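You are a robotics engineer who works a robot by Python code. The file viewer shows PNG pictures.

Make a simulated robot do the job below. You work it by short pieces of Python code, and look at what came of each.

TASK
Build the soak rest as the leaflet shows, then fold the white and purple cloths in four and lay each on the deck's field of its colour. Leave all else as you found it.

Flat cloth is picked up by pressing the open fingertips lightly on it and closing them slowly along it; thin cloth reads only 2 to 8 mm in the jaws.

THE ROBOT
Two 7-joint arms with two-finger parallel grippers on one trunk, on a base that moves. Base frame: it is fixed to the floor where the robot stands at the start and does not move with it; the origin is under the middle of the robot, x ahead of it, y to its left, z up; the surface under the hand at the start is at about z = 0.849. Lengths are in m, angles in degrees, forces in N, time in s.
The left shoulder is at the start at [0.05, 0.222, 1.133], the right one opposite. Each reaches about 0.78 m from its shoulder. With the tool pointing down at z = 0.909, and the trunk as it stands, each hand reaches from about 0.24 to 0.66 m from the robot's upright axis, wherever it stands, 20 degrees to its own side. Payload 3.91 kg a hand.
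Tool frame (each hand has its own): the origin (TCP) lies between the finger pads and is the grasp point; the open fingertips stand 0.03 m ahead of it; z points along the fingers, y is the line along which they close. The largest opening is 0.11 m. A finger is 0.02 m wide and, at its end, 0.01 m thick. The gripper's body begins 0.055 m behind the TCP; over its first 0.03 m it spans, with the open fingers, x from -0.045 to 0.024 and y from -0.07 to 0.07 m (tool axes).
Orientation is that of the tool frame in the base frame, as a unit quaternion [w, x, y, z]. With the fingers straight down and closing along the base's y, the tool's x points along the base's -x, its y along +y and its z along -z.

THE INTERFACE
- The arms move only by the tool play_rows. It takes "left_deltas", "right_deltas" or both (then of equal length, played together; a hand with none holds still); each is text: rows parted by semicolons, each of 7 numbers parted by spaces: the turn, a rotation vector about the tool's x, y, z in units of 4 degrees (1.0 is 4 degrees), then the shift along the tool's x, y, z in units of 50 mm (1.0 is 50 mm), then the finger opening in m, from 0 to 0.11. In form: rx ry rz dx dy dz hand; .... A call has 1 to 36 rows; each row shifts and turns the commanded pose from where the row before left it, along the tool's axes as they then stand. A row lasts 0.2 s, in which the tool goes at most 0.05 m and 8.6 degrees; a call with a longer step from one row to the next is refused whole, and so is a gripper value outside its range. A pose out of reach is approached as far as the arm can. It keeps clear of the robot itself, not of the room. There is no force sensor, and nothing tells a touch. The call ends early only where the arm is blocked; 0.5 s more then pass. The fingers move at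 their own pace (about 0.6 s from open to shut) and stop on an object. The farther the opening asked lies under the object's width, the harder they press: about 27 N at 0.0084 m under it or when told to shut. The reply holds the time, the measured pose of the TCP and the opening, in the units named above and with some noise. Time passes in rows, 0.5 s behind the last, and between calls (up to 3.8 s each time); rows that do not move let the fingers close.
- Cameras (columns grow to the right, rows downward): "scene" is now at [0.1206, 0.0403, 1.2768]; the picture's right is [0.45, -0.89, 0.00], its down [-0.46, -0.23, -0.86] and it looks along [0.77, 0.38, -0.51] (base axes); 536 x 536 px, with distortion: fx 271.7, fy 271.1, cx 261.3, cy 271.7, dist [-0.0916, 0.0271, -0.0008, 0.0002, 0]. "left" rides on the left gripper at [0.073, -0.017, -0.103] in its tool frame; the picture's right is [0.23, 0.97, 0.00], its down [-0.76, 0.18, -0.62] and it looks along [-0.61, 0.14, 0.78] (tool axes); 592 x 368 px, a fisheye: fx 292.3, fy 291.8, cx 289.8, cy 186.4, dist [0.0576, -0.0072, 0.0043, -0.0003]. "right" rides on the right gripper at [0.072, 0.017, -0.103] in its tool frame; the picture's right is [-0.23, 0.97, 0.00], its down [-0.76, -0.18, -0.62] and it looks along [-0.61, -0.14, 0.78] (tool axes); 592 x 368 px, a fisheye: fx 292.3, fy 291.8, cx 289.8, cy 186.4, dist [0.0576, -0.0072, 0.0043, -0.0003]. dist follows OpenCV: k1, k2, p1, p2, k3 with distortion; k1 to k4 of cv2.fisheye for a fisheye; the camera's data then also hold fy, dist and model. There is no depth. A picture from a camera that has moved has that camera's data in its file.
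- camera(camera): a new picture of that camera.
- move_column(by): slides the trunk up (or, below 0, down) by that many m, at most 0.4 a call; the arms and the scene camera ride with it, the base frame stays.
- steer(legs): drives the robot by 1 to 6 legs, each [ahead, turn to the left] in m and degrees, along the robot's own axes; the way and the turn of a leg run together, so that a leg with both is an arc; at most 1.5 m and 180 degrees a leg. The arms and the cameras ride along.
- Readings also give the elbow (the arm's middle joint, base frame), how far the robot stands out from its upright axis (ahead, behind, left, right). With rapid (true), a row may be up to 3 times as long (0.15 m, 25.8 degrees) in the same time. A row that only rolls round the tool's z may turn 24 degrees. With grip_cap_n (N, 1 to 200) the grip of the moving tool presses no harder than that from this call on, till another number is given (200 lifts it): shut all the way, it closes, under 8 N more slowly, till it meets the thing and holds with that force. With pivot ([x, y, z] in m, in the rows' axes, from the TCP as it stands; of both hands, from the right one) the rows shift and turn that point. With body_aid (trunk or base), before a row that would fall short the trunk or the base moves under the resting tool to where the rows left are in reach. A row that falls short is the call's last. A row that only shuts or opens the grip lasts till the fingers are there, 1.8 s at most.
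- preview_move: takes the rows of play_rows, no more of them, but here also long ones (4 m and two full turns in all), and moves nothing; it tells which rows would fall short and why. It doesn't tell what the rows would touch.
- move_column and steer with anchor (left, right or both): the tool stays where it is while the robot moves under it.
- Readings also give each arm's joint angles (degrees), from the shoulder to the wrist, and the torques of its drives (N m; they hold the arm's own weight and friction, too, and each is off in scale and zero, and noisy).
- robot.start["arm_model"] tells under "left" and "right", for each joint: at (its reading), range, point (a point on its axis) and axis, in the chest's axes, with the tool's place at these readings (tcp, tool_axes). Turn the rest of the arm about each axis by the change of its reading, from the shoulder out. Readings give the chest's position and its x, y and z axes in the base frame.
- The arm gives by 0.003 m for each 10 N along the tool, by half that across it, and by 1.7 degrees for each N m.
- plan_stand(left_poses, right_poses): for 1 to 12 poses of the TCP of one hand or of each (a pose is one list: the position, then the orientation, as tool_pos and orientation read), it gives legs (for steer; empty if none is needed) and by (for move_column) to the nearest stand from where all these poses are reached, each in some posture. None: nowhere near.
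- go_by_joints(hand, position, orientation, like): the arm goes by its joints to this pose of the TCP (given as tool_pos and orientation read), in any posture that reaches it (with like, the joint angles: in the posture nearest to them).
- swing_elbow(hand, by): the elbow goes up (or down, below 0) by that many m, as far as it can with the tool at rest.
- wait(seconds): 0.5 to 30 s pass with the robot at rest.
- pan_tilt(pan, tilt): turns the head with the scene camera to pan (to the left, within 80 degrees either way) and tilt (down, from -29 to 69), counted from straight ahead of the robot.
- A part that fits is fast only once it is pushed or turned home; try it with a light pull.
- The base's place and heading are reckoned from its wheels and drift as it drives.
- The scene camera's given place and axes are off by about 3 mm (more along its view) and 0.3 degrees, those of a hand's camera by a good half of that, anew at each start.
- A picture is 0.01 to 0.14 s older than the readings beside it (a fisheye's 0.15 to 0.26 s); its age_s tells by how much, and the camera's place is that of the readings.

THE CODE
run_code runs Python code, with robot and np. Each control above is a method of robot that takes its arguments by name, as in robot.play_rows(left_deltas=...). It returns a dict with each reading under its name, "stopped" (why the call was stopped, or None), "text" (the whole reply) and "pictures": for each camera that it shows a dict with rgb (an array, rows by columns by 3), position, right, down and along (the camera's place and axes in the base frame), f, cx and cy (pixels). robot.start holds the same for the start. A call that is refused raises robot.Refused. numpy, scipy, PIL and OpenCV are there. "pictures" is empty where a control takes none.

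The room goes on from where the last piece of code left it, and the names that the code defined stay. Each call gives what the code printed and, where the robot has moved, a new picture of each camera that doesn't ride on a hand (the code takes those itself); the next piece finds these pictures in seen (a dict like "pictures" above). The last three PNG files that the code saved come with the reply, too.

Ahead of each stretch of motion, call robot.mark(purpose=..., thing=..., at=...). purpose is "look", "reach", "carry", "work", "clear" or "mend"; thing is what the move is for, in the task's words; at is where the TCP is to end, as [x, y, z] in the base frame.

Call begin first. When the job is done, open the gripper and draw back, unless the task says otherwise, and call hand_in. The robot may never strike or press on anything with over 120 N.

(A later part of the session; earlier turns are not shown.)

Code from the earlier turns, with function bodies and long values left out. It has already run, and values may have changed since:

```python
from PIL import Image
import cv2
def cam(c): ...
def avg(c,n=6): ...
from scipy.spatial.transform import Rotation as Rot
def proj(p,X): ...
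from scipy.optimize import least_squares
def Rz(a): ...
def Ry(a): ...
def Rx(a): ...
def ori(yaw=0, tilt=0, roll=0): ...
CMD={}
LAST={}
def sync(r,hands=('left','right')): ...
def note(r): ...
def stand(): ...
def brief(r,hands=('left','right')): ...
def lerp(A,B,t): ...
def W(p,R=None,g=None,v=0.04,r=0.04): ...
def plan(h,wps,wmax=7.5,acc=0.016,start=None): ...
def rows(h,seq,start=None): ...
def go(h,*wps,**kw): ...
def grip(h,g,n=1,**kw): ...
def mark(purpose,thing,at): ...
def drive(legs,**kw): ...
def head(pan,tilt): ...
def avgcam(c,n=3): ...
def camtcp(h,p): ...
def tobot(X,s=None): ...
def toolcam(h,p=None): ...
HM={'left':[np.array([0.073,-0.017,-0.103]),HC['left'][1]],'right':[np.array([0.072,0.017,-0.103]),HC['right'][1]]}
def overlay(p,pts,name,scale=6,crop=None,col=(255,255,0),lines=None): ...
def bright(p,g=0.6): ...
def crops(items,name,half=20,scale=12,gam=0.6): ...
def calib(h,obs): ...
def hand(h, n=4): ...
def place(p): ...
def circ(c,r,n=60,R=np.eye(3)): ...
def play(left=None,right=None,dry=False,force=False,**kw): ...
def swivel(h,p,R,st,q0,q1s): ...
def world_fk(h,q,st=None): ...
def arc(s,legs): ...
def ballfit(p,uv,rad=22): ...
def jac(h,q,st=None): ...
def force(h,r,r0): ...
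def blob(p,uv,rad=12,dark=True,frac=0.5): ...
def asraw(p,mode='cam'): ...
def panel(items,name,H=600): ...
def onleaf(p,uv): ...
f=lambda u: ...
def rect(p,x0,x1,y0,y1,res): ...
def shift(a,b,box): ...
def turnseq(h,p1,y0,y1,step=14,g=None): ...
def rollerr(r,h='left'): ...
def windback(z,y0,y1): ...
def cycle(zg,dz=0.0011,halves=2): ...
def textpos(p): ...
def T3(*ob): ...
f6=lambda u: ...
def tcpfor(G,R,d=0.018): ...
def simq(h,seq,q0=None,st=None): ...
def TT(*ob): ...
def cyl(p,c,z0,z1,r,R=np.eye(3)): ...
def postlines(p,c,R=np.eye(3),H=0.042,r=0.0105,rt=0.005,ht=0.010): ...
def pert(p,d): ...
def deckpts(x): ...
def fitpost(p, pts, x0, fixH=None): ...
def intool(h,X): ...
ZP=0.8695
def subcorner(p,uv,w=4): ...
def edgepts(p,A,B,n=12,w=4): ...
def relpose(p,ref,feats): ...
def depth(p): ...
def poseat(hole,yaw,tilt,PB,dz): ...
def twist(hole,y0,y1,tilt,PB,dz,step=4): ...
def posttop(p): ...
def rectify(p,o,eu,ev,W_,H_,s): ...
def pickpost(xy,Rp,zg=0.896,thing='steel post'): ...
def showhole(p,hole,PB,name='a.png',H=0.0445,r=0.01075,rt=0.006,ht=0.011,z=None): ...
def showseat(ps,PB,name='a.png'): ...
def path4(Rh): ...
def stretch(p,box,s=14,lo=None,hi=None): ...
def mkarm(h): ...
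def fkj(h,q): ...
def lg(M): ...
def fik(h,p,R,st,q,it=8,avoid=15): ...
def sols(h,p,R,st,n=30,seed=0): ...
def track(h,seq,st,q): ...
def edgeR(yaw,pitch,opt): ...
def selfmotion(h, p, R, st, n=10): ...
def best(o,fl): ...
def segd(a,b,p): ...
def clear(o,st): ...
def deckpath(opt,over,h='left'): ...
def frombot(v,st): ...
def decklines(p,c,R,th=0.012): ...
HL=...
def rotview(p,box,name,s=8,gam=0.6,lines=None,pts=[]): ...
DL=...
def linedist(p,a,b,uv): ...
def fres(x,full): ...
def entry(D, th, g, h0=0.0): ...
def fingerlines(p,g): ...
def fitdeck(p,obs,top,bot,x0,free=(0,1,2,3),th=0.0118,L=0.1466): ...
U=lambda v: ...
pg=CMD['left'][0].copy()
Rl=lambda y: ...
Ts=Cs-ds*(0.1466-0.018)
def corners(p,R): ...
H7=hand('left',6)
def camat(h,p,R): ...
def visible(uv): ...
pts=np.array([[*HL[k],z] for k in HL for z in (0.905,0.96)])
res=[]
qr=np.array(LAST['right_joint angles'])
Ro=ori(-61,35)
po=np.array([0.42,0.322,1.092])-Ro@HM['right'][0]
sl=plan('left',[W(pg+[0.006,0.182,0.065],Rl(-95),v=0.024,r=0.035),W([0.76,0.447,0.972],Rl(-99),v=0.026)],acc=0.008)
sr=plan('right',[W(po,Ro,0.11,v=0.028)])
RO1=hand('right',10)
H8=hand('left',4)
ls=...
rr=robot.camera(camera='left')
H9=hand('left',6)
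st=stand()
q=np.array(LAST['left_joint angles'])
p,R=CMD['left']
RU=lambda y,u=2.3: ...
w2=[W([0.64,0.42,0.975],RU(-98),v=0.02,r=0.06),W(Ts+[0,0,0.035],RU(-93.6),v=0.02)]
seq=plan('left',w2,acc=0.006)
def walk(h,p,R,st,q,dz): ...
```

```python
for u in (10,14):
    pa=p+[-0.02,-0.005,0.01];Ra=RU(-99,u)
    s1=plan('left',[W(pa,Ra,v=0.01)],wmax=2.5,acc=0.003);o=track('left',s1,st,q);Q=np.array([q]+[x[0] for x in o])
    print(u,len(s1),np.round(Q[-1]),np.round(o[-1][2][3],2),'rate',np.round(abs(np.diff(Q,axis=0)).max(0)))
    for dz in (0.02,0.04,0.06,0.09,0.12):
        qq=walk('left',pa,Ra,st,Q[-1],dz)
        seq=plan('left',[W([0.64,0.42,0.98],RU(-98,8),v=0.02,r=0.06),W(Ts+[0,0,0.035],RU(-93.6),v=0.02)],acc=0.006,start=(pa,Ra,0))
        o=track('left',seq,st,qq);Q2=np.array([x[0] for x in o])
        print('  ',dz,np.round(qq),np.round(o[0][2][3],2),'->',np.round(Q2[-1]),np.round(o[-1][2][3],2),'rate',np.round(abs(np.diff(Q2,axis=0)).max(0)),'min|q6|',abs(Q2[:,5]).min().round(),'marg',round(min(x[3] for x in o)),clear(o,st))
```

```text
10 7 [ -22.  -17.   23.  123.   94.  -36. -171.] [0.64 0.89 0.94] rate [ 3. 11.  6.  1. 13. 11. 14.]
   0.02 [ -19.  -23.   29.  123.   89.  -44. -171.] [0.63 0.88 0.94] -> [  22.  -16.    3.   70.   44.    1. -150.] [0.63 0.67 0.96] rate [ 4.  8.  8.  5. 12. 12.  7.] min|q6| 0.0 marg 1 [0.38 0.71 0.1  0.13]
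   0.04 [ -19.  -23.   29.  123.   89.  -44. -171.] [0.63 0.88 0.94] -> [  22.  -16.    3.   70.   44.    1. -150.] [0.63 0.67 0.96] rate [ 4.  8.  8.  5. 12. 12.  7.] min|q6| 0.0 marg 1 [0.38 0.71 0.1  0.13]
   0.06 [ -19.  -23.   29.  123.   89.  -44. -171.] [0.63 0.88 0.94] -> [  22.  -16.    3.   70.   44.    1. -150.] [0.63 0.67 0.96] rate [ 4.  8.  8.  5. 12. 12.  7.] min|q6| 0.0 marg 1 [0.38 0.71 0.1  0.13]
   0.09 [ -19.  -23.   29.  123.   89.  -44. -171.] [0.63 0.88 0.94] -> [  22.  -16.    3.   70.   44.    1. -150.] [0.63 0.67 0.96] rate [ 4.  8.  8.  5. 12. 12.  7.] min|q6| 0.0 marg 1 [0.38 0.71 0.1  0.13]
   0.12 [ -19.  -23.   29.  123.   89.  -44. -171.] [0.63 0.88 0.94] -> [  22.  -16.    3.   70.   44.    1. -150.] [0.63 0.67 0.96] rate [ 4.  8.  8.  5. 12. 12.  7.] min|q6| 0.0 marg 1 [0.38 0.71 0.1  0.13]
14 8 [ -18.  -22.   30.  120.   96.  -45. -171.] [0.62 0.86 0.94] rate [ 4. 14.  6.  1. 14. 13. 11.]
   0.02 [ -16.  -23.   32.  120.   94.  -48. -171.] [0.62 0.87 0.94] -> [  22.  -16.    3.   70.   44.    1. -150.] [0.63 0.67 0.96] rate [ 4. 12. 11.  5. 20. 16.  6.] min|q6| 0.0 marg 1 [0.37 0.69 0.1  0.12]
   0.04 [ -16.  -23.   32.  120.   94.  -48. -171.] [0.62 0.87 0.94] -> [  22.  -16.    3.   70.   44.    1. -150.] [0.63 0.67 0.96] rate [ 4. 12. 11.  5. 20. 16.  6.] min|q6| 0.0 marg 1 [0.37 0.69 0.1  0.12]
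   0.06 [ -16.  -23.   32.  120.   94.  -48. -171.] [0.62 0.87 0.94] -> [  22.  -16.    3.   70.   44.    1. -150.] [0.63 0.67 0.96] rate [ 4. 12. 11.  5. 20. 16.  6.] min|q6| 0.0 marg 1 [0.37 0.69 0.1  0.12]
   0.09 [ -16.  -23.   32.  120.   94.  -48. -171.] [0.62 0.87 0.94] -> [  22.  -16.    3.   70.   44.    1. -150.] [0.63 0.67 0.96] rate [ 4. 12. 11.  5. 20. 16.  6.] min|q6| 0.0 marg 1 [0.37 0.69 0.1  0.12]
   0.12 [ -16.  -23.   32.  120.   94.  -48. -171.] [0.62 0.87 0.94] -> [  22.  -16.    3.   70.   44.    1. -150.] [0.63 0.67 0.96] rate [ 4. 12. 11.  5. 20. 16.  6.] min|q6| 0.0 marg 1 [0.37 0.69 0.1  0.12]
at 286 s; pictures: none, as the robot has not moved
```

```python
for hz in (0.04,0.07):
    pa=p+[-0.0,0.0,hz];Ra=RU(-99,0)
    s1=plan('left',[W(pa,Ra,v=0.012)],wmax=2.5,acc=0.003);o=track('left',s1,st,q);Q=np.array([q]+[x[0] for x in o])
    print(hz,len(s1),np.round(Q[-1]),np.round(o[-1][2][3],2),'rate',np.round(abs(np.diff(Q,axis=0)).max(0)))
    for dz in (0.01,0.02,0.04,0.06,0.09,0.12):
        qq=walk('left',pa,Ra,st,Q[-1],dz)
        seq=plan('left',[W([0.64,0.42,pa[2]-0.02],RU(-98,1),v=0.02,r=0.06),W(Ts+[0,0,0.035],RU(-93.6),v=0.02)],acc=0.006,start=(pa,Ra,0))
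        o=track('left',seq,st,qq);Q2=np.array([x[0] for x in o])
        print('  ',dz,np.round(qq),np.round(o[0][2][3],2),'->',np.round(Q2[-1]),np.round(o[-1][2][3],2),'rate',np.round(abs(np.diff(Q2,axis=0)).max(0)),'min|q6|',abs(Q2[:,5]).min().round(),'marg',round(min(x[3] for x in o)),clear(o,st))
```

```text
0.04 7 [ -27.   -0.   18.  134.   59.  -28. -137.] [0.73 0.91 0.94] rate [2. 3. 1. 2. 6. 4. 4.]
   0.01 [ -30.   10.   14.  134.   49.  -19. -121.] [0.77 0.91 0.95] -> [  22.  -16.    4.   70.   12.    0. -118.] [0.63 0.67 0.96] rate [4. 4. 3. 5. 3. 2. 2.] min|q6| 0.0 marg 7 [0.35 0.77 0.1  0.15]
   0.02 [ -31.   16.   11.  134.   35.  -14. -104.] [0.8  0.92 0.96] -> [  22.  -16.    4.   70.    3.    0. -110.] [0.63 0.67 0.96] rate [4. 4. 3. 5. 3. 2. 2.] min|q6| 0.0 marg 7 [0.34 0.8  0.1  0.16]
   0.04 [-33.  26.   7. 134.  -6. -12. -58.] [0.85 0.91 0.98] -> [ 22. -17.   4.  70. -35.   0. -72.] [0.63 0.67 0.96] rate [4. 4. 3. 5. 3. 2. 2.] min|q6| 0.0 marg 6 [0.32 0.85 0.1  0.2 ]
   0.06 [-34.  35.   3. 134. -38. -15. -22.] [0.89 0.9  1.  ] -> [ 22.  -9.  -6.  70. -88.  -7.  -9.] [0.66 0.66 0.95] rate [4. 3. 4. 5. 8. 3. 5.] min|q6| 7.0 marg 10 [0.29 0.89 0.1  0.24]
   0.09 [-34.  46.  -1. 134. -55. -23.   1.] [0.93 0.88 1.03] -> [ 27.   5. -29.  70. -74. -23.   1.] [0.73 0.64 0.96] rate [4. 3. 5. 5. 3. 3. 3.] min|q6| 23.0 marg 10 [0.25 0.93 0.1  0.31]
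   0.12 [-33.  56.  -7. 134. -62. -32.  13.] [0.96 0.85 1.06] -> [ 29.   9. -36.  70. -71. -27.   4.] [0.75 0.63 0.96] rate [5. 4. 5. 5. 3. 2. 5.] min|q6| 27.0 marg 10 [0.21 0.96 0.1  0.33]
0.07 9 [ -23.   -3.   21.  139.   53.  -35. -131.] [0.72 0.89 0.93] rate [2. 3. 1. 2. 6. 4. 4.]
   0.01 [ -27.    8.   16.  139.   43.  -26. -115.] [0.76 0.9  0.94] -> [  22.  -16.    4.   70.    2.    0. -109.] [0.63 0.67 0.96] rate [4. 4. 3. 6. 4. 2. 2.] min|q6| 0.0 marg 5 [0.35 0.76 0.1  0.15]
   0.02 [ -29.   15.   14.  139.   34.  -22. -102.] [0.79 0.91 0.95] -> [  22.  -16.    4.   70.   -3.    0. -104.] [0.63 0.67 0.96] rate [4. 4. 3. 6. 4. 2. 2.] min|q6| 0.0 marg 5 [0.34 0.79 0.1  0.16]
   0.04 [-31.  25.  10. 139.  10. -18. -73.] [0.84 0.91 0.97] -> [ 22. -17.   4.  70. -23.   0. -84.] [0.63 0.67 0.96] rate [4. 4. 4. 6. 3. 3. 2.] min|q6| 0.0 marg 5 [0.32 0.84 0.1  0.19]
   0.06 [-33.  33.   8. 139. -13. -18. -46.] [0.88 0.9  0.99] -> [ 22. -17.   5.  70. -52.   1. -56.] [0.63 0.67 0.96] rate [3. 4. 4. 6. 3. 3. 2.] min|q6| 1.0 marg 5 [0.3  0.88 0.1  0.22]
   0.09 [-34.  44.   4. 139. -37. -23. -16.] [0.93 0.88 1.02] -> [ 24.  -1. -19.  70. -80. -17.  -4.] [0.7  0.65 0.95] rate [4. 3. 6. 6. 6. 3. 4.] min|q6| 17.0 marg 5 [0.26 0.93 0.1  0.28]
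   0.12 [-34.  53.   1. 139. -48. -29.  -1.] [0.96 0.86 1.05] -> [ 28.   7. -31.  70. -73. -25.   2.] [0.74 0.64 0.96] rate [5. 4. 6. 6. 4. 3. 4.] min|q6| 25.0 marg 5 [0.22 0.96 0.1  0.32]
at 286 s; pictures: none, as the robot has not moved
```

```python
pa=p+[0,0,0.012];Ra=edgeR(-99,5,'B')
mark('carry','deck',Ts)
r=play(left=plan('left',[W(pa,Ra,v=0.006)],wmax=1.5,acc=0.003))
for by in (0.025,0.03):
    r=note(robot.swing_elbow(hand='left',by=by));brief(r,('left',))
    if r['left_grip_width']>0.016: break
H10=hand('left',4)
panel([(H9,(200,0,380,230),0.5),(H10,(200,0,380,230),0.5)],'a.png',H=800)
```

```text
t 287.8 stopped None stand [  0.4961   0.8483 -91.7708   1.2131]
  left [0.7608 0.4476 0.9829] err mm [ 0.8  0.6 -1.1] rot [0.1 0.1 0.3] grip 0.014 q [-26.6, -2.3, 19.2, 132.5, 55.6, -31.4, -136.3] tq [4.54, 1.42, 0.18, 14.14, 2.38, 2.26, -0.02] elbow [0.7187, 0.9095, 0.9379]
t 289.1 stopped None stand [  0.498    0.848  -91.765    1.2124]
  left [0.7603 0.4482 0.9843] err mm [0.3 1.2 0.3] rot [0.3 0.3 0.9] grip 0.014 q [-31.0, 14.0, 11.0, 132.8, 32.7, -18.6, -104.1] tq [4.78, 0.05, 4.6, 13.54, 0.69, 3.07, -0.17] elbow [0.7991, 0.9193, 0.9557]
t 290.2 stopped None stand [  0.498    0.8488 -91.7708   1.2145]
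  left [0.7588 0.448  0.9848] err mm [-1.2  1.   0.8] rot [ 0.2 -0.3 -0.3] grip 0.014 q [-33.3, 28.5, 5.5, 132.5, -5.3, -14.4, -58.1] tq [4.52, 3.61, 7.73, 13.31, -0.81, 2.81, -0.05] elbow [0.8663, 0.9137, 0.9842]
at 290 s; pictures: scene, a.png
```

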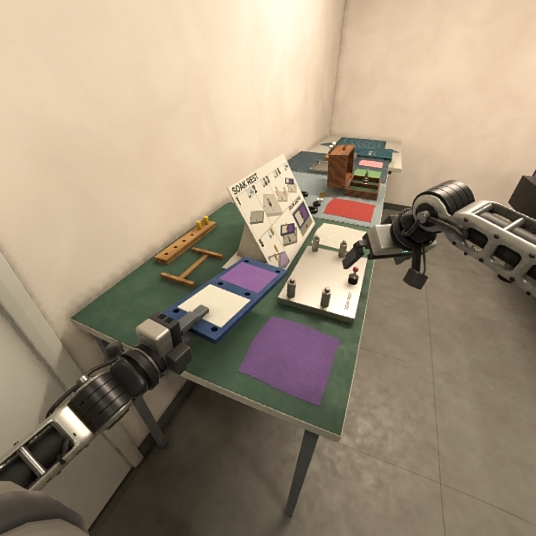

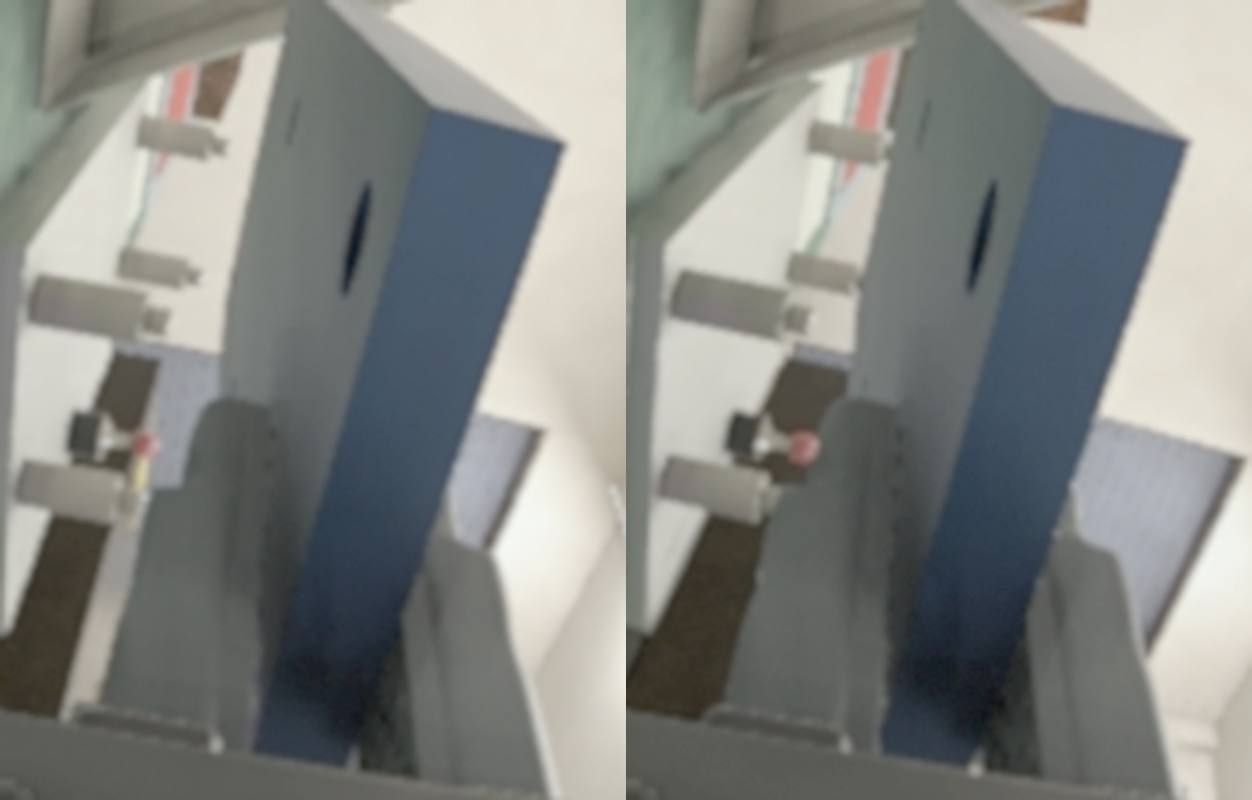

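```python
r=note(robot.swing_elbow(hand='left',by=0.09));brief(r)
RO2=hand('right',12);H11=hand('left',8);S4=avg('scene',8)
def zoom(p,c,half,s,gam=0.7):
    u,v=int(round(c[0])),int(round(c[1]));im=cv2.copyMakeBorder(p['rgb'],60,60,60,60,0)[v+60-half[1]:v+60+half[1],u+60-half[0]:u+60+half[0]]
    im=(255*(im/255.)**gam).astype(np.uint8);return np.array(Image.fromarray(im).resize((2*half[0]*s,2*half[1]*s),Image.BICUBIC)),(u-half[0],v-half[1])
def postview(p,HL,name,half=(20,28),s=10,zc=0.905,gam=0.7,lines=True,keys=None):
    ims=[]
    for k in keys or HL:
        v=HL[k];im,o=zoom(p,proj(p,[v[0],v[1],zc]),half,s,gam);im=im.copy();print(k,o,end='; ')
        if lines:
            for l in postlines(p,[v[0],v[1],v[2] if len(v)>2 else ZP],H=0.0445,r=0.01075,rt=0.006,ht=0.011):
                cv2.polylines(im,[np.round(((l-o+0.5)*s-0.5)*16).astype(np.int32)],False,(0,255,255),1,cv2.LINE_AA,4)
        ims.append(im)
    Image.fromarray(np.hstack(ims)).save(name)
postview(RO2,HL,'a.png',half=(20,34),s=10,zc=0.9)
postview(RO2,HL,'b.png',half=(20,34),s=10,zc=0.9,lines=False)
```

```text
t 292.2 stopped None stand [  0.4981   0.8488 -91.7708   1.2149]
  left [0.7606 0.4486 0.9853] err mm [0.6 1.6 1.3] rot [ 0.  -0.1 -0.3] grip 0.014 q [-29.9, 63.0, -14.1, 132.4, -59.2, -37.4, 15.3] tq [5.59, 5.06, 12.5, 9.98, -3.99, -0.87, -0.08] elbow [0.9833, 0.8365, 1.0835]
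  right [0.4634 0.2139 1.0491] err mm [ 1.8  0.3 -0.8] rot [ 0.2 -0.2  0.1] grip 0.1099 q [82.0, 14.3, -77.3, 65.6, -113.4, 63.4, -158.9] tq [13.08, -0.76, 3.83, 1.33, -0.1, -0.72, 0.04] elbow [0.2093, 0.513, 1.1777]
BL (412, 7); FL (340, -21); BR (299, 113); FR (246, 111); BL (412, 7); FL (340, -21); BR (299, 113); FR (246, 111);
at 292 s; pictures: scene, a.png, b.png
```

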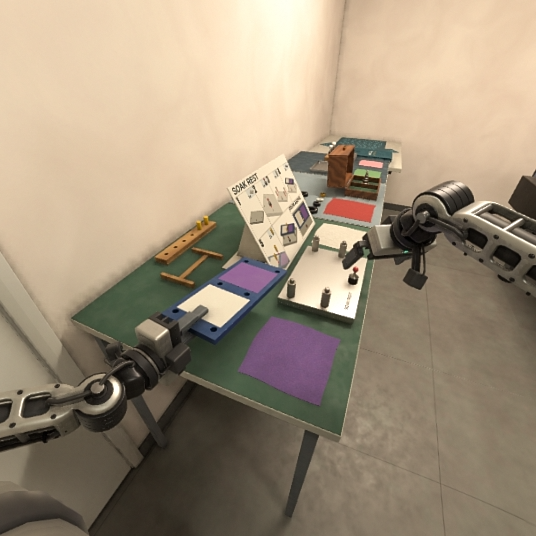

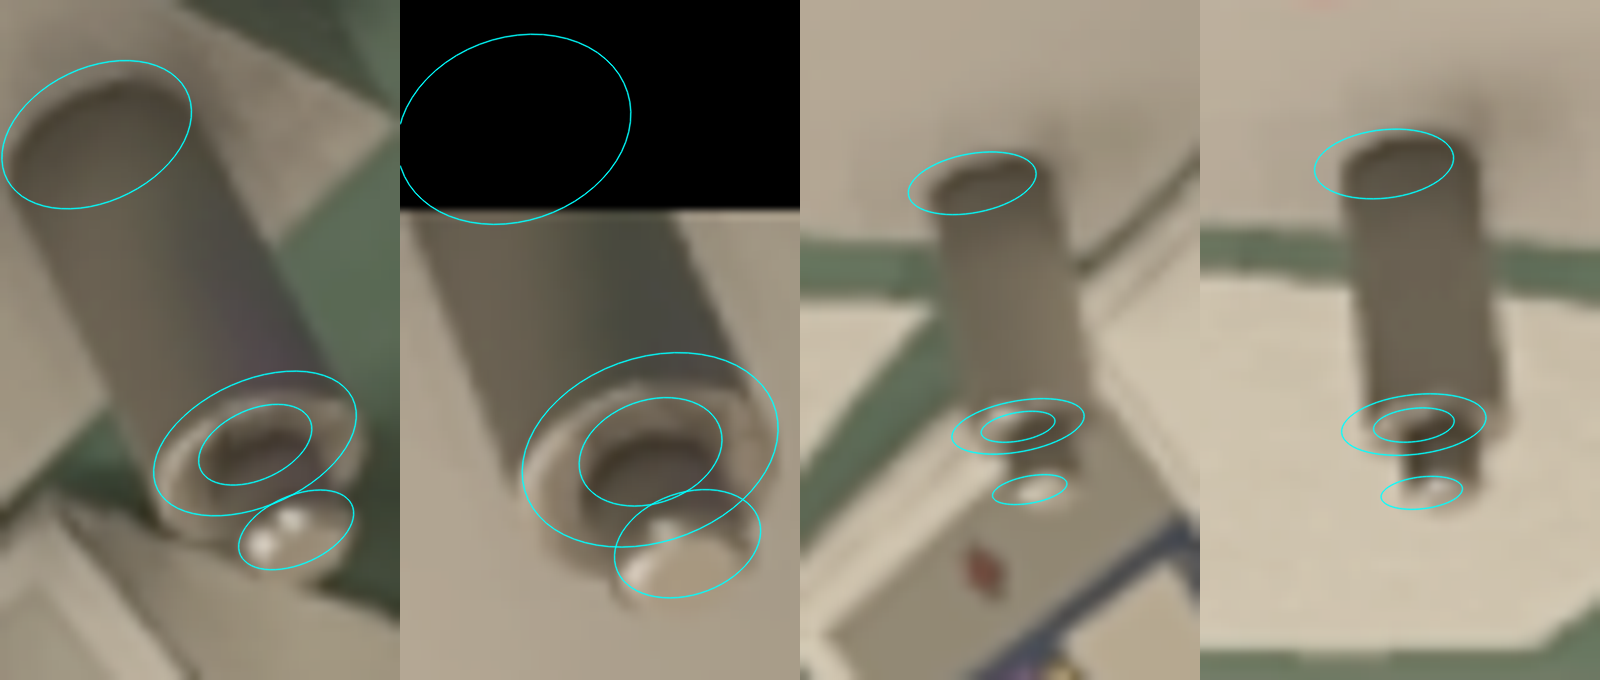

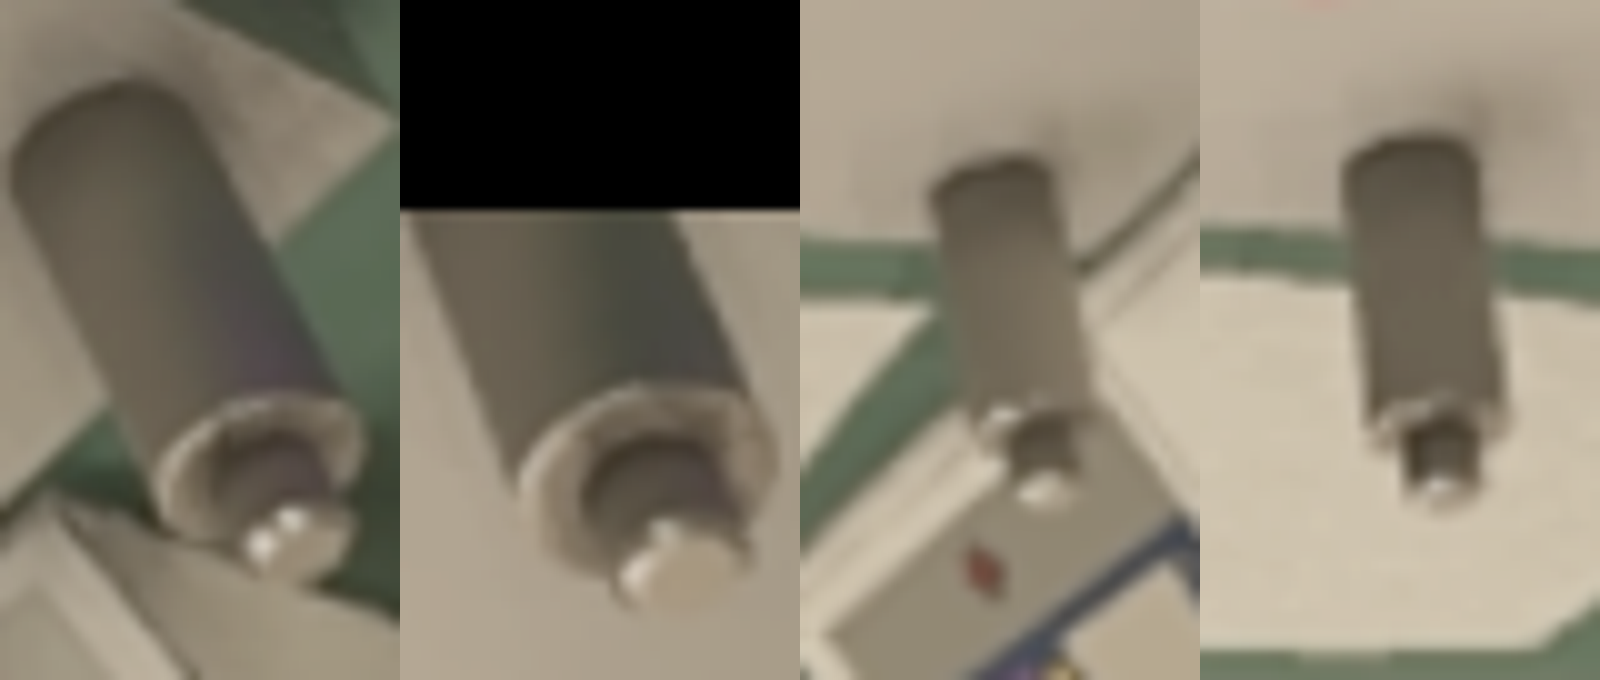

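```python
PL_={'BL':(.045,.1263),'FL':(-.045,.1263),'BR':(.045,-.1263),'FR':(-.045,-.1263)}
offs={'BL':((7,22),(7,19)),'FL':((-1,32),None),'BR':((20,3),(20,4)),'FR':((25,3),(26,4))}
obsP=[]
for k,(a,b) in offs.items():
    obsP.append((k,0.0445,proj(RO2,[*HL[k],ZP+0.0445])+np.array(a)/10))
    if b: obsP.append((k,0,proj(RO2,[*HL[k],ZP])+np.array(b)/10))
def pose(x): return np.array(x[:3]),Rz(x[3])@Rx(x[4])@Ry(x[5])
def fitplate(p,obs,x0,w=1.0):
    def f(x):
        c,R=pose(x);return np.r_[np.ravel([proj(p,c+R@np.array([*PL_[k],h]))-uv for k,h,uv in obs]),w*x[4],w*x[5]]
    s=least_squares(f,x0,x_scale=[.001]*3+[.3]*3);print(np.round(s.x,4),np.round(s.fun,2));return s.x
for w in (0.1,10,1): xp=fitplate(RO2,obsP,[0.588,0.064,ZP,-3.6,0,0],w)
Cs=np.array([xp[0],xp[1],0.920]);yS=-90+xp[3];ds=np.array([np.cos(np.radians(yS)),np.sin(np.radians(yS)),0]);Ts=Cs-ds*(0.1466-0.018);print(Ts)
seq=plan('left',[W([0.725,0.445,0.982],RU(-99,1.5),v=0.01,r=0.02),W([0.635,0.42,0.975],RU(-97,2.4),v=0.018,r=0.06),W(Ts+[0,0,0.032],RU(yS,2.4),v=0.02)],wmax=1.8,acc=0.004)
o=track('left',seq,stand(),LAST['left_joint angles'])
print(len(seq),np.round(o[-1][0]),clear(o,stand()),[np.round(corners(s[0],s[1])[1],3).tolist() for s in seq[3:16:2]])
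mark('carry','deck',Ts)
r=play(left=seq[:])
RO3=hand('right',12);H12=hand('left',8);S5=avg('scene',8)
Image.fromarray(RO3['rgb']).resize((1184,736),Image.BICUBIC).save('a.png')
panel([(H12,(170,0,380,230),0.5)],'b.png',H=920)
```

```text
[ 0.5905  0.064   0.8699 -3.029   0.4472 -0.2836] [-0.24 -0.04  0.16 -0.07  0.08  0.07  0.01  0.04  0.19  0.01 -0.12 -0.   -0.08  0.    0.04 -0.03]
[ 0.5914  0.0627  0.869  -3.2702  0.0345 -0.0108] [-0.63 -0.51 -0.42 -0.1   0.76 -0.17  0.02  0.19  0.02  0.29  0.15  0.32 -0.01  0.44  0.34 -0.11]
[ 0.5905  0.0638  0.8698 -3.0547  0.4035 -0.2191] [-0.28 -0.11  0.08 -0.1   0.17  0.07  0.02  0.04  0.16  0.02 -0.08  0.05 -0.09  0.07  0.4  -0.22]
[0.5974 0.1923 0.92  ]
24 [ 30.  10. -37.  70. -72. -29.   6.] [0.2  0.98 0.09 0.33] [[0.743, 0.162, 0.986], [0.715, 0.155, 0.988], [0.686, 0.143, 0.987], [0.666, 0.118, 0.984], [0.659, 0.082, 0.981], [0.656, 0.044, 0.977], [0.653, 0.007, 0.973]]
t 298.1 stopped None stand [  0.4979   0.8484 -91.7708   1.2146]
  left [0.5966 0.1925 0.9519] err mm [-0.8  0.2 -0.1] rot [ 0.3  0.2 -0.3] grip 0.0139 q [28.7, 9.5, -35.7, 70.8, -71.0, -27.8, 4.0] tq [14.74, -2.28, 6.02, 13.18, -3.2, -0.22, -0.05] elbow [0.7501, 0.6351, 0.9615]
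at 298 s; pictures: scene, a.png, b.png
```

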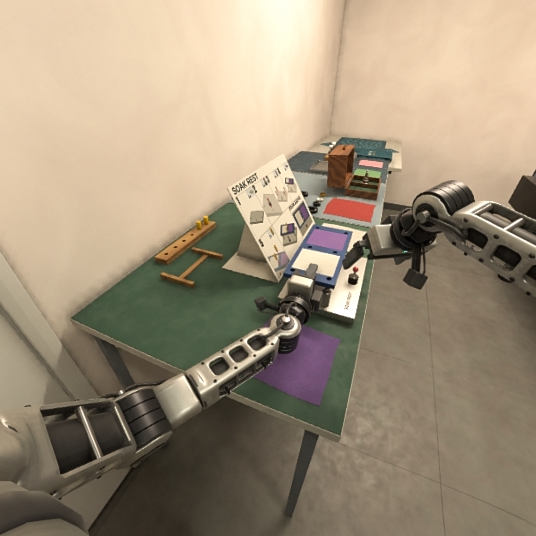

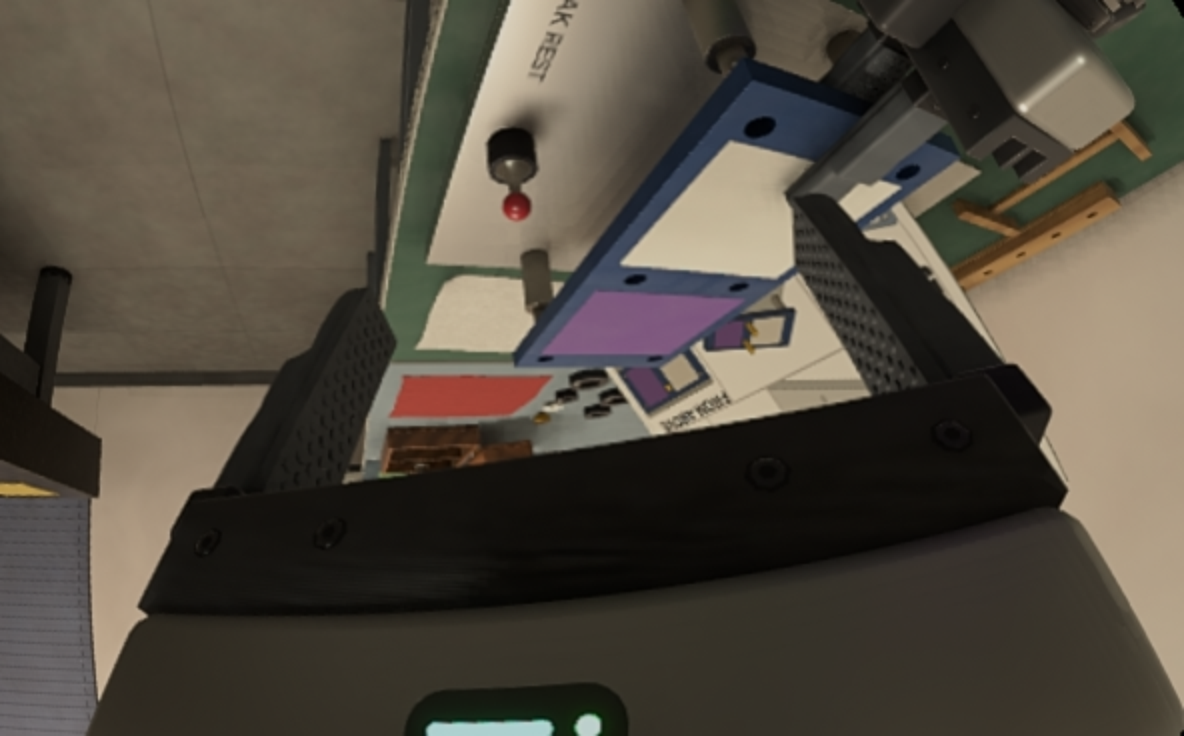

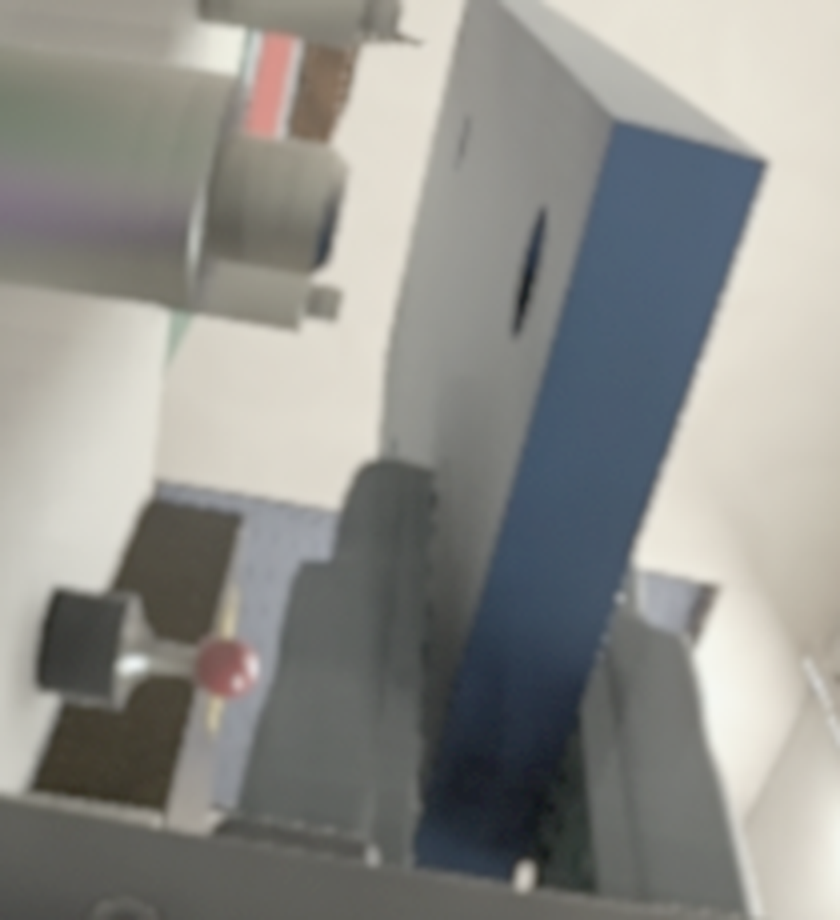

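```python
def shift(a,b,uv,h=14):
    u,v=int(uv[0]),int(uv[1]);A=a['rgb'].astype(np.float32).mean(2);B=b['rgb'].astype(np.float32).mean(2)
    T=A[v-h:v+h,u-h:u+h];M=np.array([[1,0,u-h],[0,1,v-h]],np.float32)
    cc,M=cv2.findTransformECC(T,B,M,cv2.MOTION_TRANSLATION,(3,100,1e-6),None,1);return M[:,2]-[u-h,v-h],cc
def cent(p,uv,Rr,c,r=0.0065):
    # dark-weighted centre of a hole, in a window that follows the projected ellipse
    im=p['rgb'].astype(float)[...,2];L=proj(p,circ(c,r*1.45,R=Rr));L0=proj(p,c);uv=np.array(uv,float)
    s=8;x0,y0=np.floor((L-L0+uv).min(0)-4).astype(int);x1,y1=np.ceil((L-L0+uv).max(0)+4).astype(int)
    big=cv2.resize(im[y0:y1,x0:x1],None,fx=s,fy=s,interpolation=cv2.INTER_CUBIC)
    for it in range(4):
        m=np.zeros(big.shape,np.uint8);cv2.fillPoly(m,[np.round((L-L0+uv-[x0,y0]+.5)*s-.5).astype(np.int32)],1)
        ring=(m-cv2.erode(m,np.ones((5,5),np.uint8)))>0;bg=np.median(big[ring]);lo=np.percentile(big[m>0],8)
        w=np.clip((bg-big)/(bg-lo),0,1);w=np.clip((w-0.25)/0.4,0,1)*m
        yy,xx=np.mgrid[:big.shape[0],:big.shape[1]];uv=(np.array([(w*xx).sum(),(w*yy).sum()])/w.sum()+.5)/s-.5+[x0,y0]
    return uv
HK=['hFL','hBL','mF','mB','hFR','hBR']
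def deckfit(p,x0,uv0=None,keys=HK):
    x=np.array(x0,float)
    for it in range(2):
        c,R=pose(x);P={k:c+R@np.array([*DL[k],0]) for k in keys}
        ob={k:cent(p,uv0[k] if (uv0 and it==0) else proj(p,P[k]),R,P[k]) for k in keys}
        f=lambda x:np.ravel([proj(p,pose(x)[0]+pose(x)[1]@np.array([*DL[k],0]))-ob[k] for k in keys])
        s=least_squares(f,x,x_scale=[.001]*3+[.3]*3);x=s.x
    print('deck',np.round(x,4),np.round(s.fun,2));return x,ob
def rel(xd,xp):
    c,R=pose(xd);cp,Rp_=pose(xp)
    for k,v in PL_.items():
        h=Rp_.T@(c+R@np.array([*v,-0.012])-cp)-[*v,0.0555];print(' ',k,'hole underside minus tenon top, mm',np.round(h*1000,1))
    M=Rp_.T@R;print('  centre',np.round(Rp_.T@(c-cp)*1000,1),'rot',np.round(np.degrees(Rot.from_matrix(M).as_rotvec()),2))
for uv in [(256,78),(258,104),(217,128),(212,170),(265,18),(200,200)]: print(uv,[np.round(x,2) for x in shift(RO2,RO3,uv)])
uv0={k:np.array(v)/2 for k,v in dict(hFL=(760,127),hBL=(907,172),mF=(635,279),mB=(738,287),hFR=(546,358),hBR=(655,358)).items()}
xd,ob=deckfit(RO3,[*Cs[:2],0.958,xp[3],0,0],uv0);rel(xd,xp)
overlay(RO3,list(ob.values()),'a.png',scale=5,crop=(245,15,490,195),lines=decklines(RO3,*pose(xd)))
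```

```text
(256, 78) [array([ 0.4 , -0.02]), np.float64(0.99)]
(258, 104) [array([ 0.41, -0.01]), np.float64(0.98)]
(217, 128) [array([0.17, 0.18]), np.float64(1.0)]
(212, 170) [array([ 0.22, -0.09]), np.float64(0.99)]
(265, 18) [array([ 0.29, -0.03]), np.float64(0.98)]
(200, 200) [array([-0.03,  0.2 ]), np.float64(1.0)]
deck [ 0.5898  0.0651  0.9554 -3.0353  0.4124  0.0489] [ 0.   -0.01  0.1  -0.11  0.04  0.07 -0.26  0.17  0.22 -0.11 -0.12 -0.01]
  BL hole underside minus tenon top, mm [-0.6  1.8 17.8]
  FL hole underside minus tenon top, mm [-0.6  1.8 18.3]
  BR hole underside minus tenon top, mm [-0.5  1.8 17.8]
  FR hole underside minus tenon top, mm [-0.5  1.8 18.2]
  centre [-0.5  1.8 85.5] rot [0.01 0.27 0.02]
at 298 s; pictures: a.png
```

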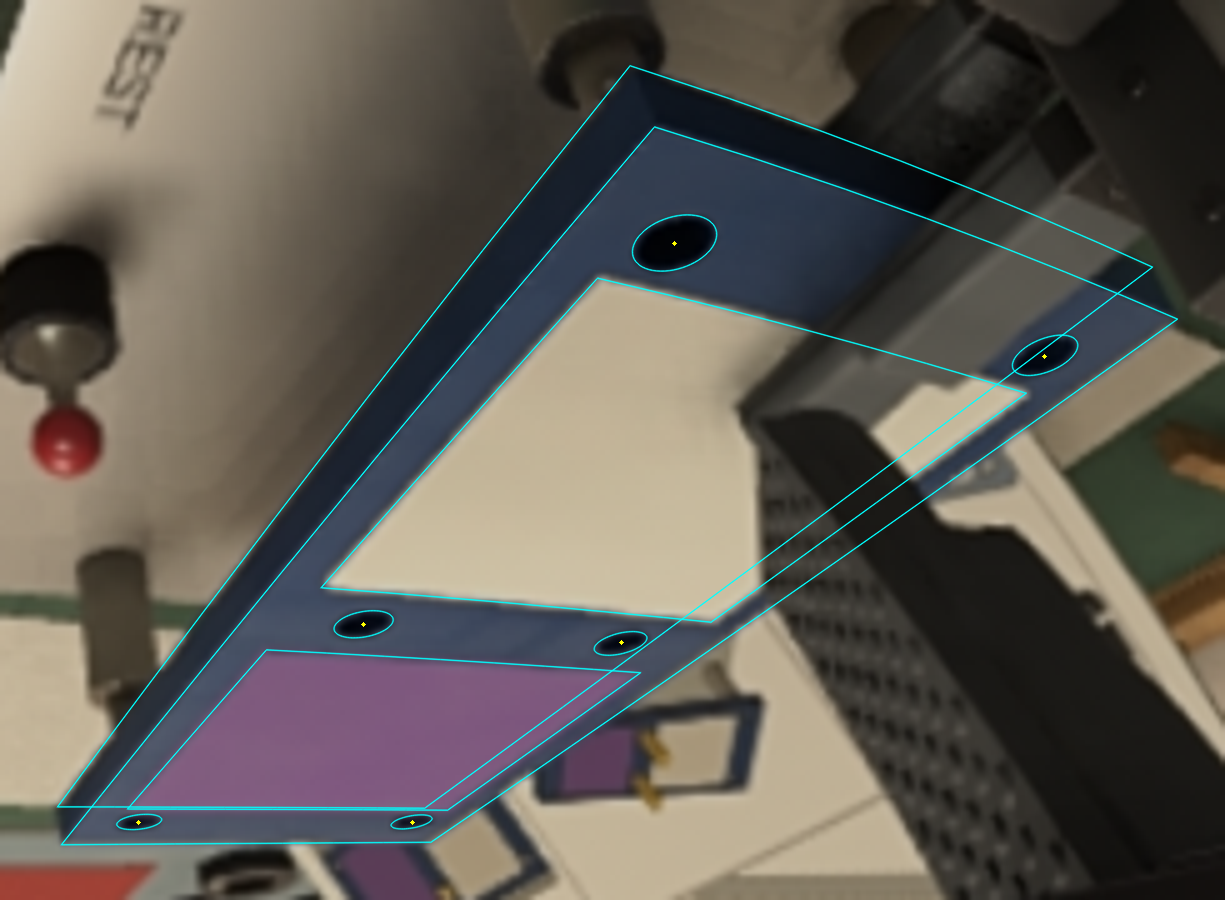

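```python
p,R=CMD['left']
r=go('left',W(p+Rz(xp[3])@np.array([0.0008,-0.0016,-0.014]),v=0.004))
r=note(robot.wait(seconds=0.5))
RO4=hand('right',12);H13=hand('left',8)
print([np.round(shift(RO2,RO4,uv)[0],2) for uv in [(256,78),(258,104),(217,128),(212,170),(265,18)]])
xd2,ob=deckfit(RO4,xd+[0.0007,-0.0016,-0.014,0,0,0]);rel(xd2,xp)
cp_,Rp_=pose(xp);cd_,Rd_=pose(xd2)
rotview(H13,(200,0,340,110),'a.png',s=9,gam=0.6)
```

```text
t 299.2 stopped None stand [  0.4978   0.8483 -91.7708   1.2146]
  left [0.5988 0.1909 0.938 ] err mm [ 0.7  0.3 -0. ] rot [ 0.2  0.1 -0.4] grip 0.0139 q [29.2, 9.2, -36.4, 67.2, -76.6, -27.5, 10.5] tq [14.88, -2.52, 6.36, 13.24, -2.98, -0.55, -0.07] elbow [0.7487, 0.6317, 0.9628]
[array([ 0.36, -0.05]), array([ 0.34, -0.1 ]), array([0.12, 0.09]), array([ 0.16, -0.1 ]), array([ 0.22, -0.09])]
deck [ 0.5922  0.0629  0.942  -3.0594  0.4069  0.0148] [-0.02 -0.04  0.12 -0.07  0.07  0.09 -0.26  0.12  0.26 -0.08 -0.17 -0.02]
  BL hole underside minus tenon top, mm [ 2.  -0.4  4.4]
  FL hole underside minus tenon top, mm [ 2.  -0.3  4.8]
  BR hole underside minus tenon top, mm [ 2.  -0.4  4.4]
  FR hole underside minus tenon top, mm [ 2.  -0.3  4.8]
  centre [ 2.  -0.4 72.1] rot [ 0.    0.23 -0.  ]
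at 300 s; pictures: scene, a.png
```

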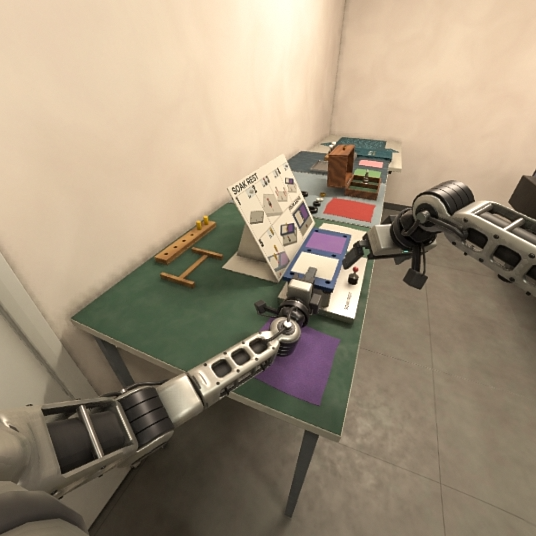

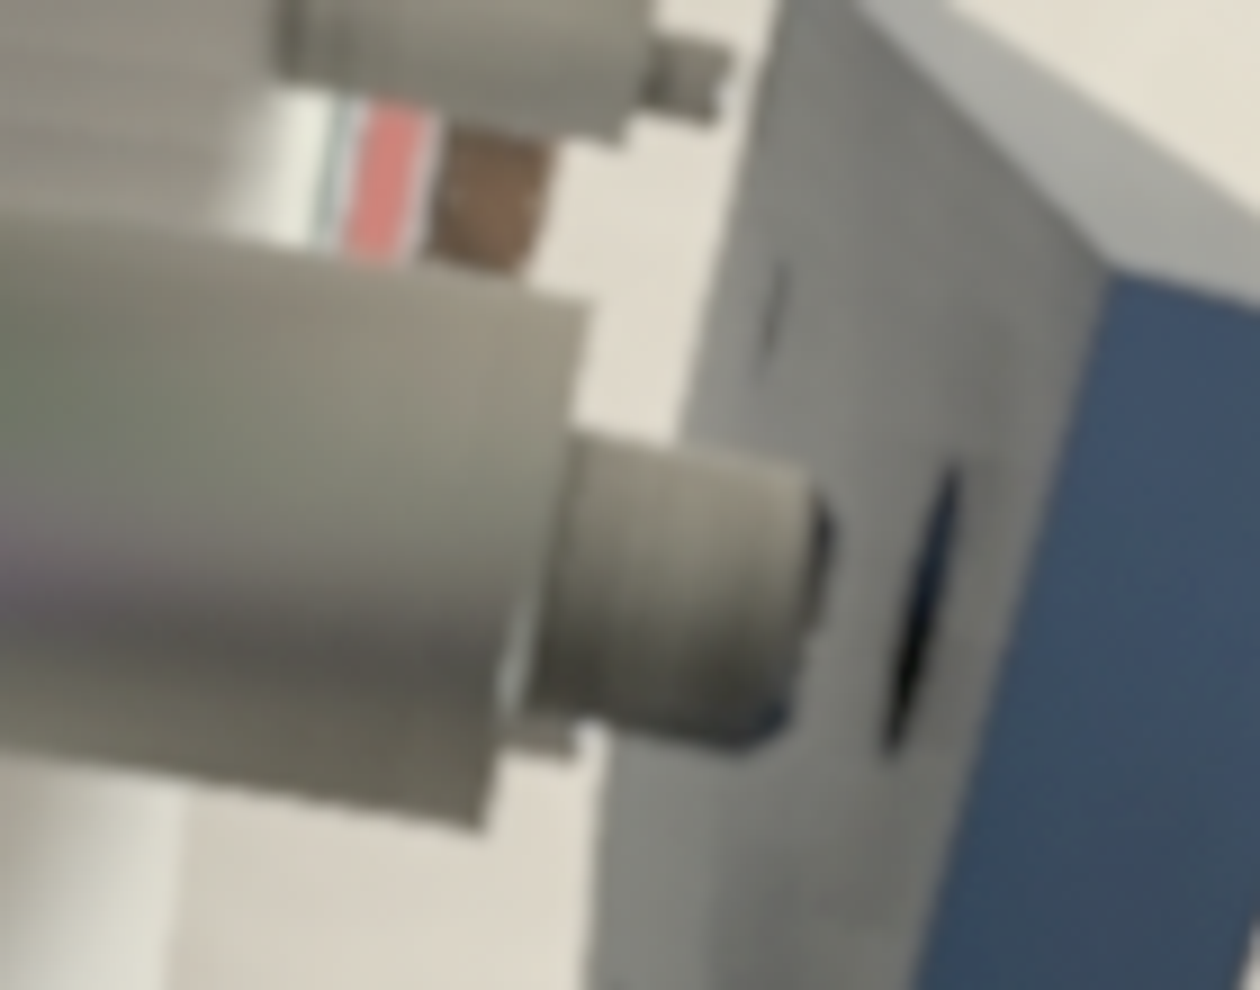

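```python
p,R=CMD['left']
r=go('left',W(p+Rz(xp[3])@np.array([-0.0013,0.0002,-0.003]),v=0.002))
RO5=hand('right',12);H14=hand('left',8)
print([np.round(shift(RO2,RO5,uv)[0],2) for uv in [(256,78),(258,104),(217,128),(212,170),(265,18)]])
xd3,ob=deckfit(RO5,xd2+[-0.0013,0,-0.003,0,0,0]);rel(xd3,xp)
rotview(H14,(200,0,340,110),'a.png',s=9,gam=0.6)
```

```text
t 300.4 stopped None stand [  0.4978   0.8484 -91.7708   1.2146]
  left [0.5974 0.1917 0.9352] err mm [0.6 0.8 0.2] rot [ 0.1  0.1 -0.4] grip 0.0139 q [29.3, 8.9, -36.9, 66.4, -78.1, -27.8, 12.2] tq [14.78, -2.6, 6.15, 13.11, -2.94, -0.62, -0.08] elbow [0.7463, 0.6307, 0.9635]
[array([0.37, 0.03]), array([ 0.38, -0.02]), array([0.15, 0.18]), array([ 0.2 , -0.07]), array([ 0.28, -0.04])]
deck [ 0.5907  0.0631  0.9388 -3.1282  0.4402  0.0368] [ 0.07 -0.06 -0.04 -0.02 -0.13  0.11 -0.01  0.08  0.13 -0.08 -0.02 -0.03]
  BL hole underside minus tenon top, mm [ 0.5 -0.3  1.4]
  FL hole underside minus tenon top, mm [ 0.5 -0.2  1.8]
  BR hole underside minus tenon top, mm [ 0.2 -0.3  1.2]
  FR hole underside minus tenon top, mm [ 0.2 -0.2  1.6]
  centre [ 0.4 -0.2 69. ] rot [ 0.04  0.26 -0.07]
at 300 s; pictures: scene, a.png
```

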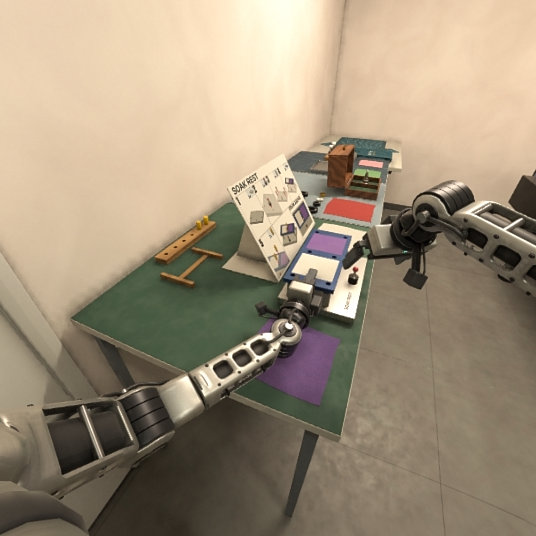

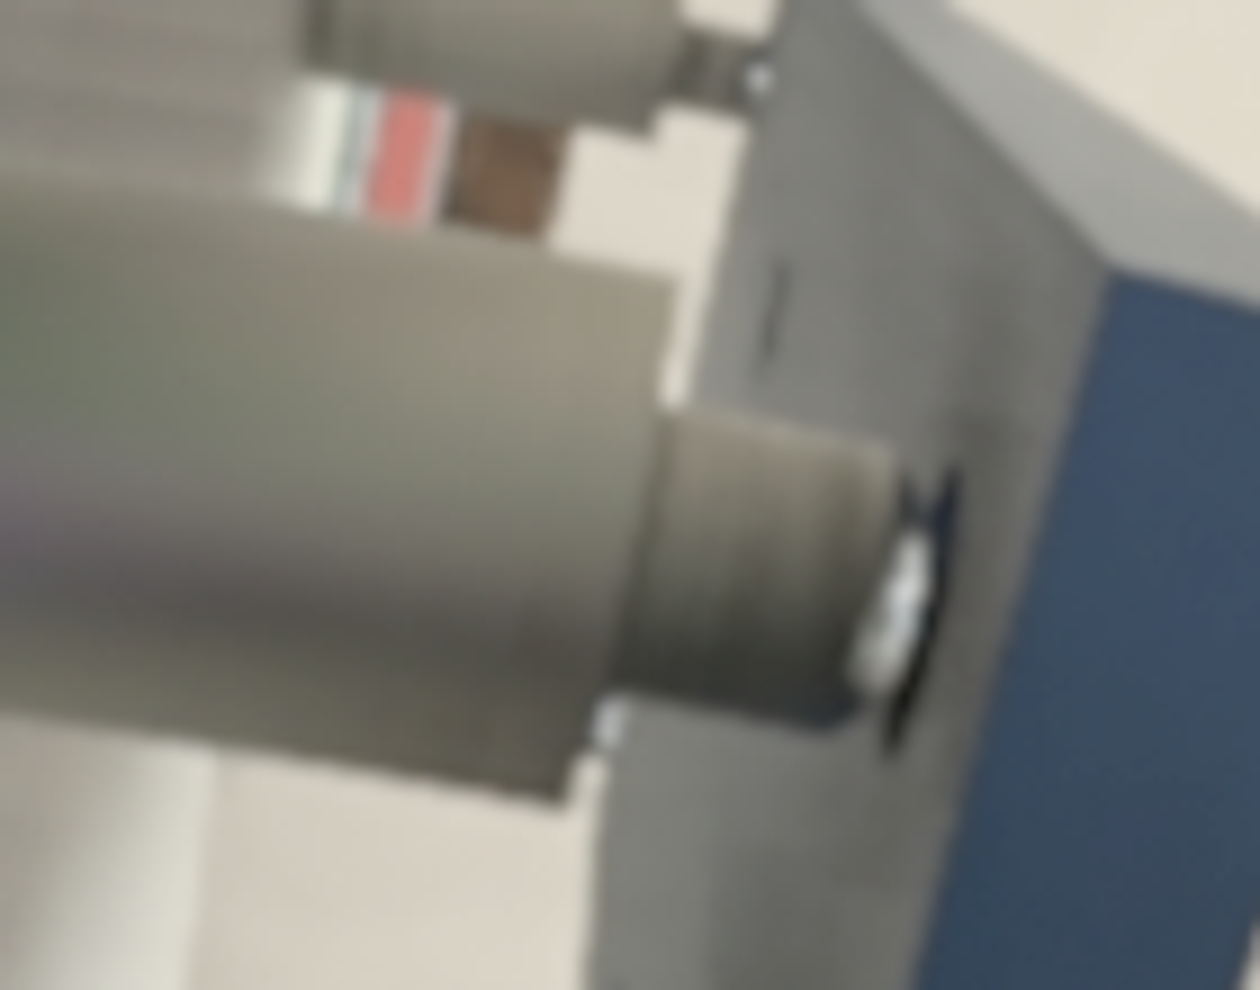

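```python
p,R=CMD['left'];rb=dict(LAST)
r=go('left',W(p+[0.0001,0,-0.007],v=0.002));print(force('left',r,rb))
RO6=hand('right',10);H15=hand('left',6)
xd4,ob=deckfit(RO6,xd3+[0,0,-0.007,0,0,0]);rel(xd4,xp)
rotview(H15,(200,0,340,110),'a.png',s=9,gam=0.6)
```

```text
t 301.4 stopped None stand [  0.4978   0.8485 -91.7708   1.2146]
  left [0.5975 0.1912 0.929 ] err mm [0.6 0.3 1. ] rot [ 0.1  0.3 -0.4] grip 0.0132 q [29.5, 8.9, -37.6, 65.0, -80.4, -28.1, 15.3] tq [15.04, -2.16, 6.11, 12.71, -2.82, -0.82, -0.11] elbow [0.7463, 0.6302, 0.9649]
[ 0.2243 -1.8586 -0.6213]
deck [ 0.5906  0.0632  0.9352 -3.0723 -0.2327  0.0669] [ 0.02 -0.05  0.07 -0.05 -0.01  0.12 -0.2   0.08  0.24 -0.09 -0.13  0.  ]
  BL hole underside minus tenon top, mm [ 0.3 -0.4 -3.7]
  FL hole underside minus tenon top, mm [ 0.3 -0.3 -3.3]
  BR hole underside minus tenon top, mm [ 0.3 -0.4 -0.9]
  FR hole underside minus tenon top, mm [ 0.3 -0.3 -0.5]
  centre [ 0.4 -0.2 65.4] rot [-0.64  0.29 -0.02]
at 301 s; pictures: scene, a.png
```

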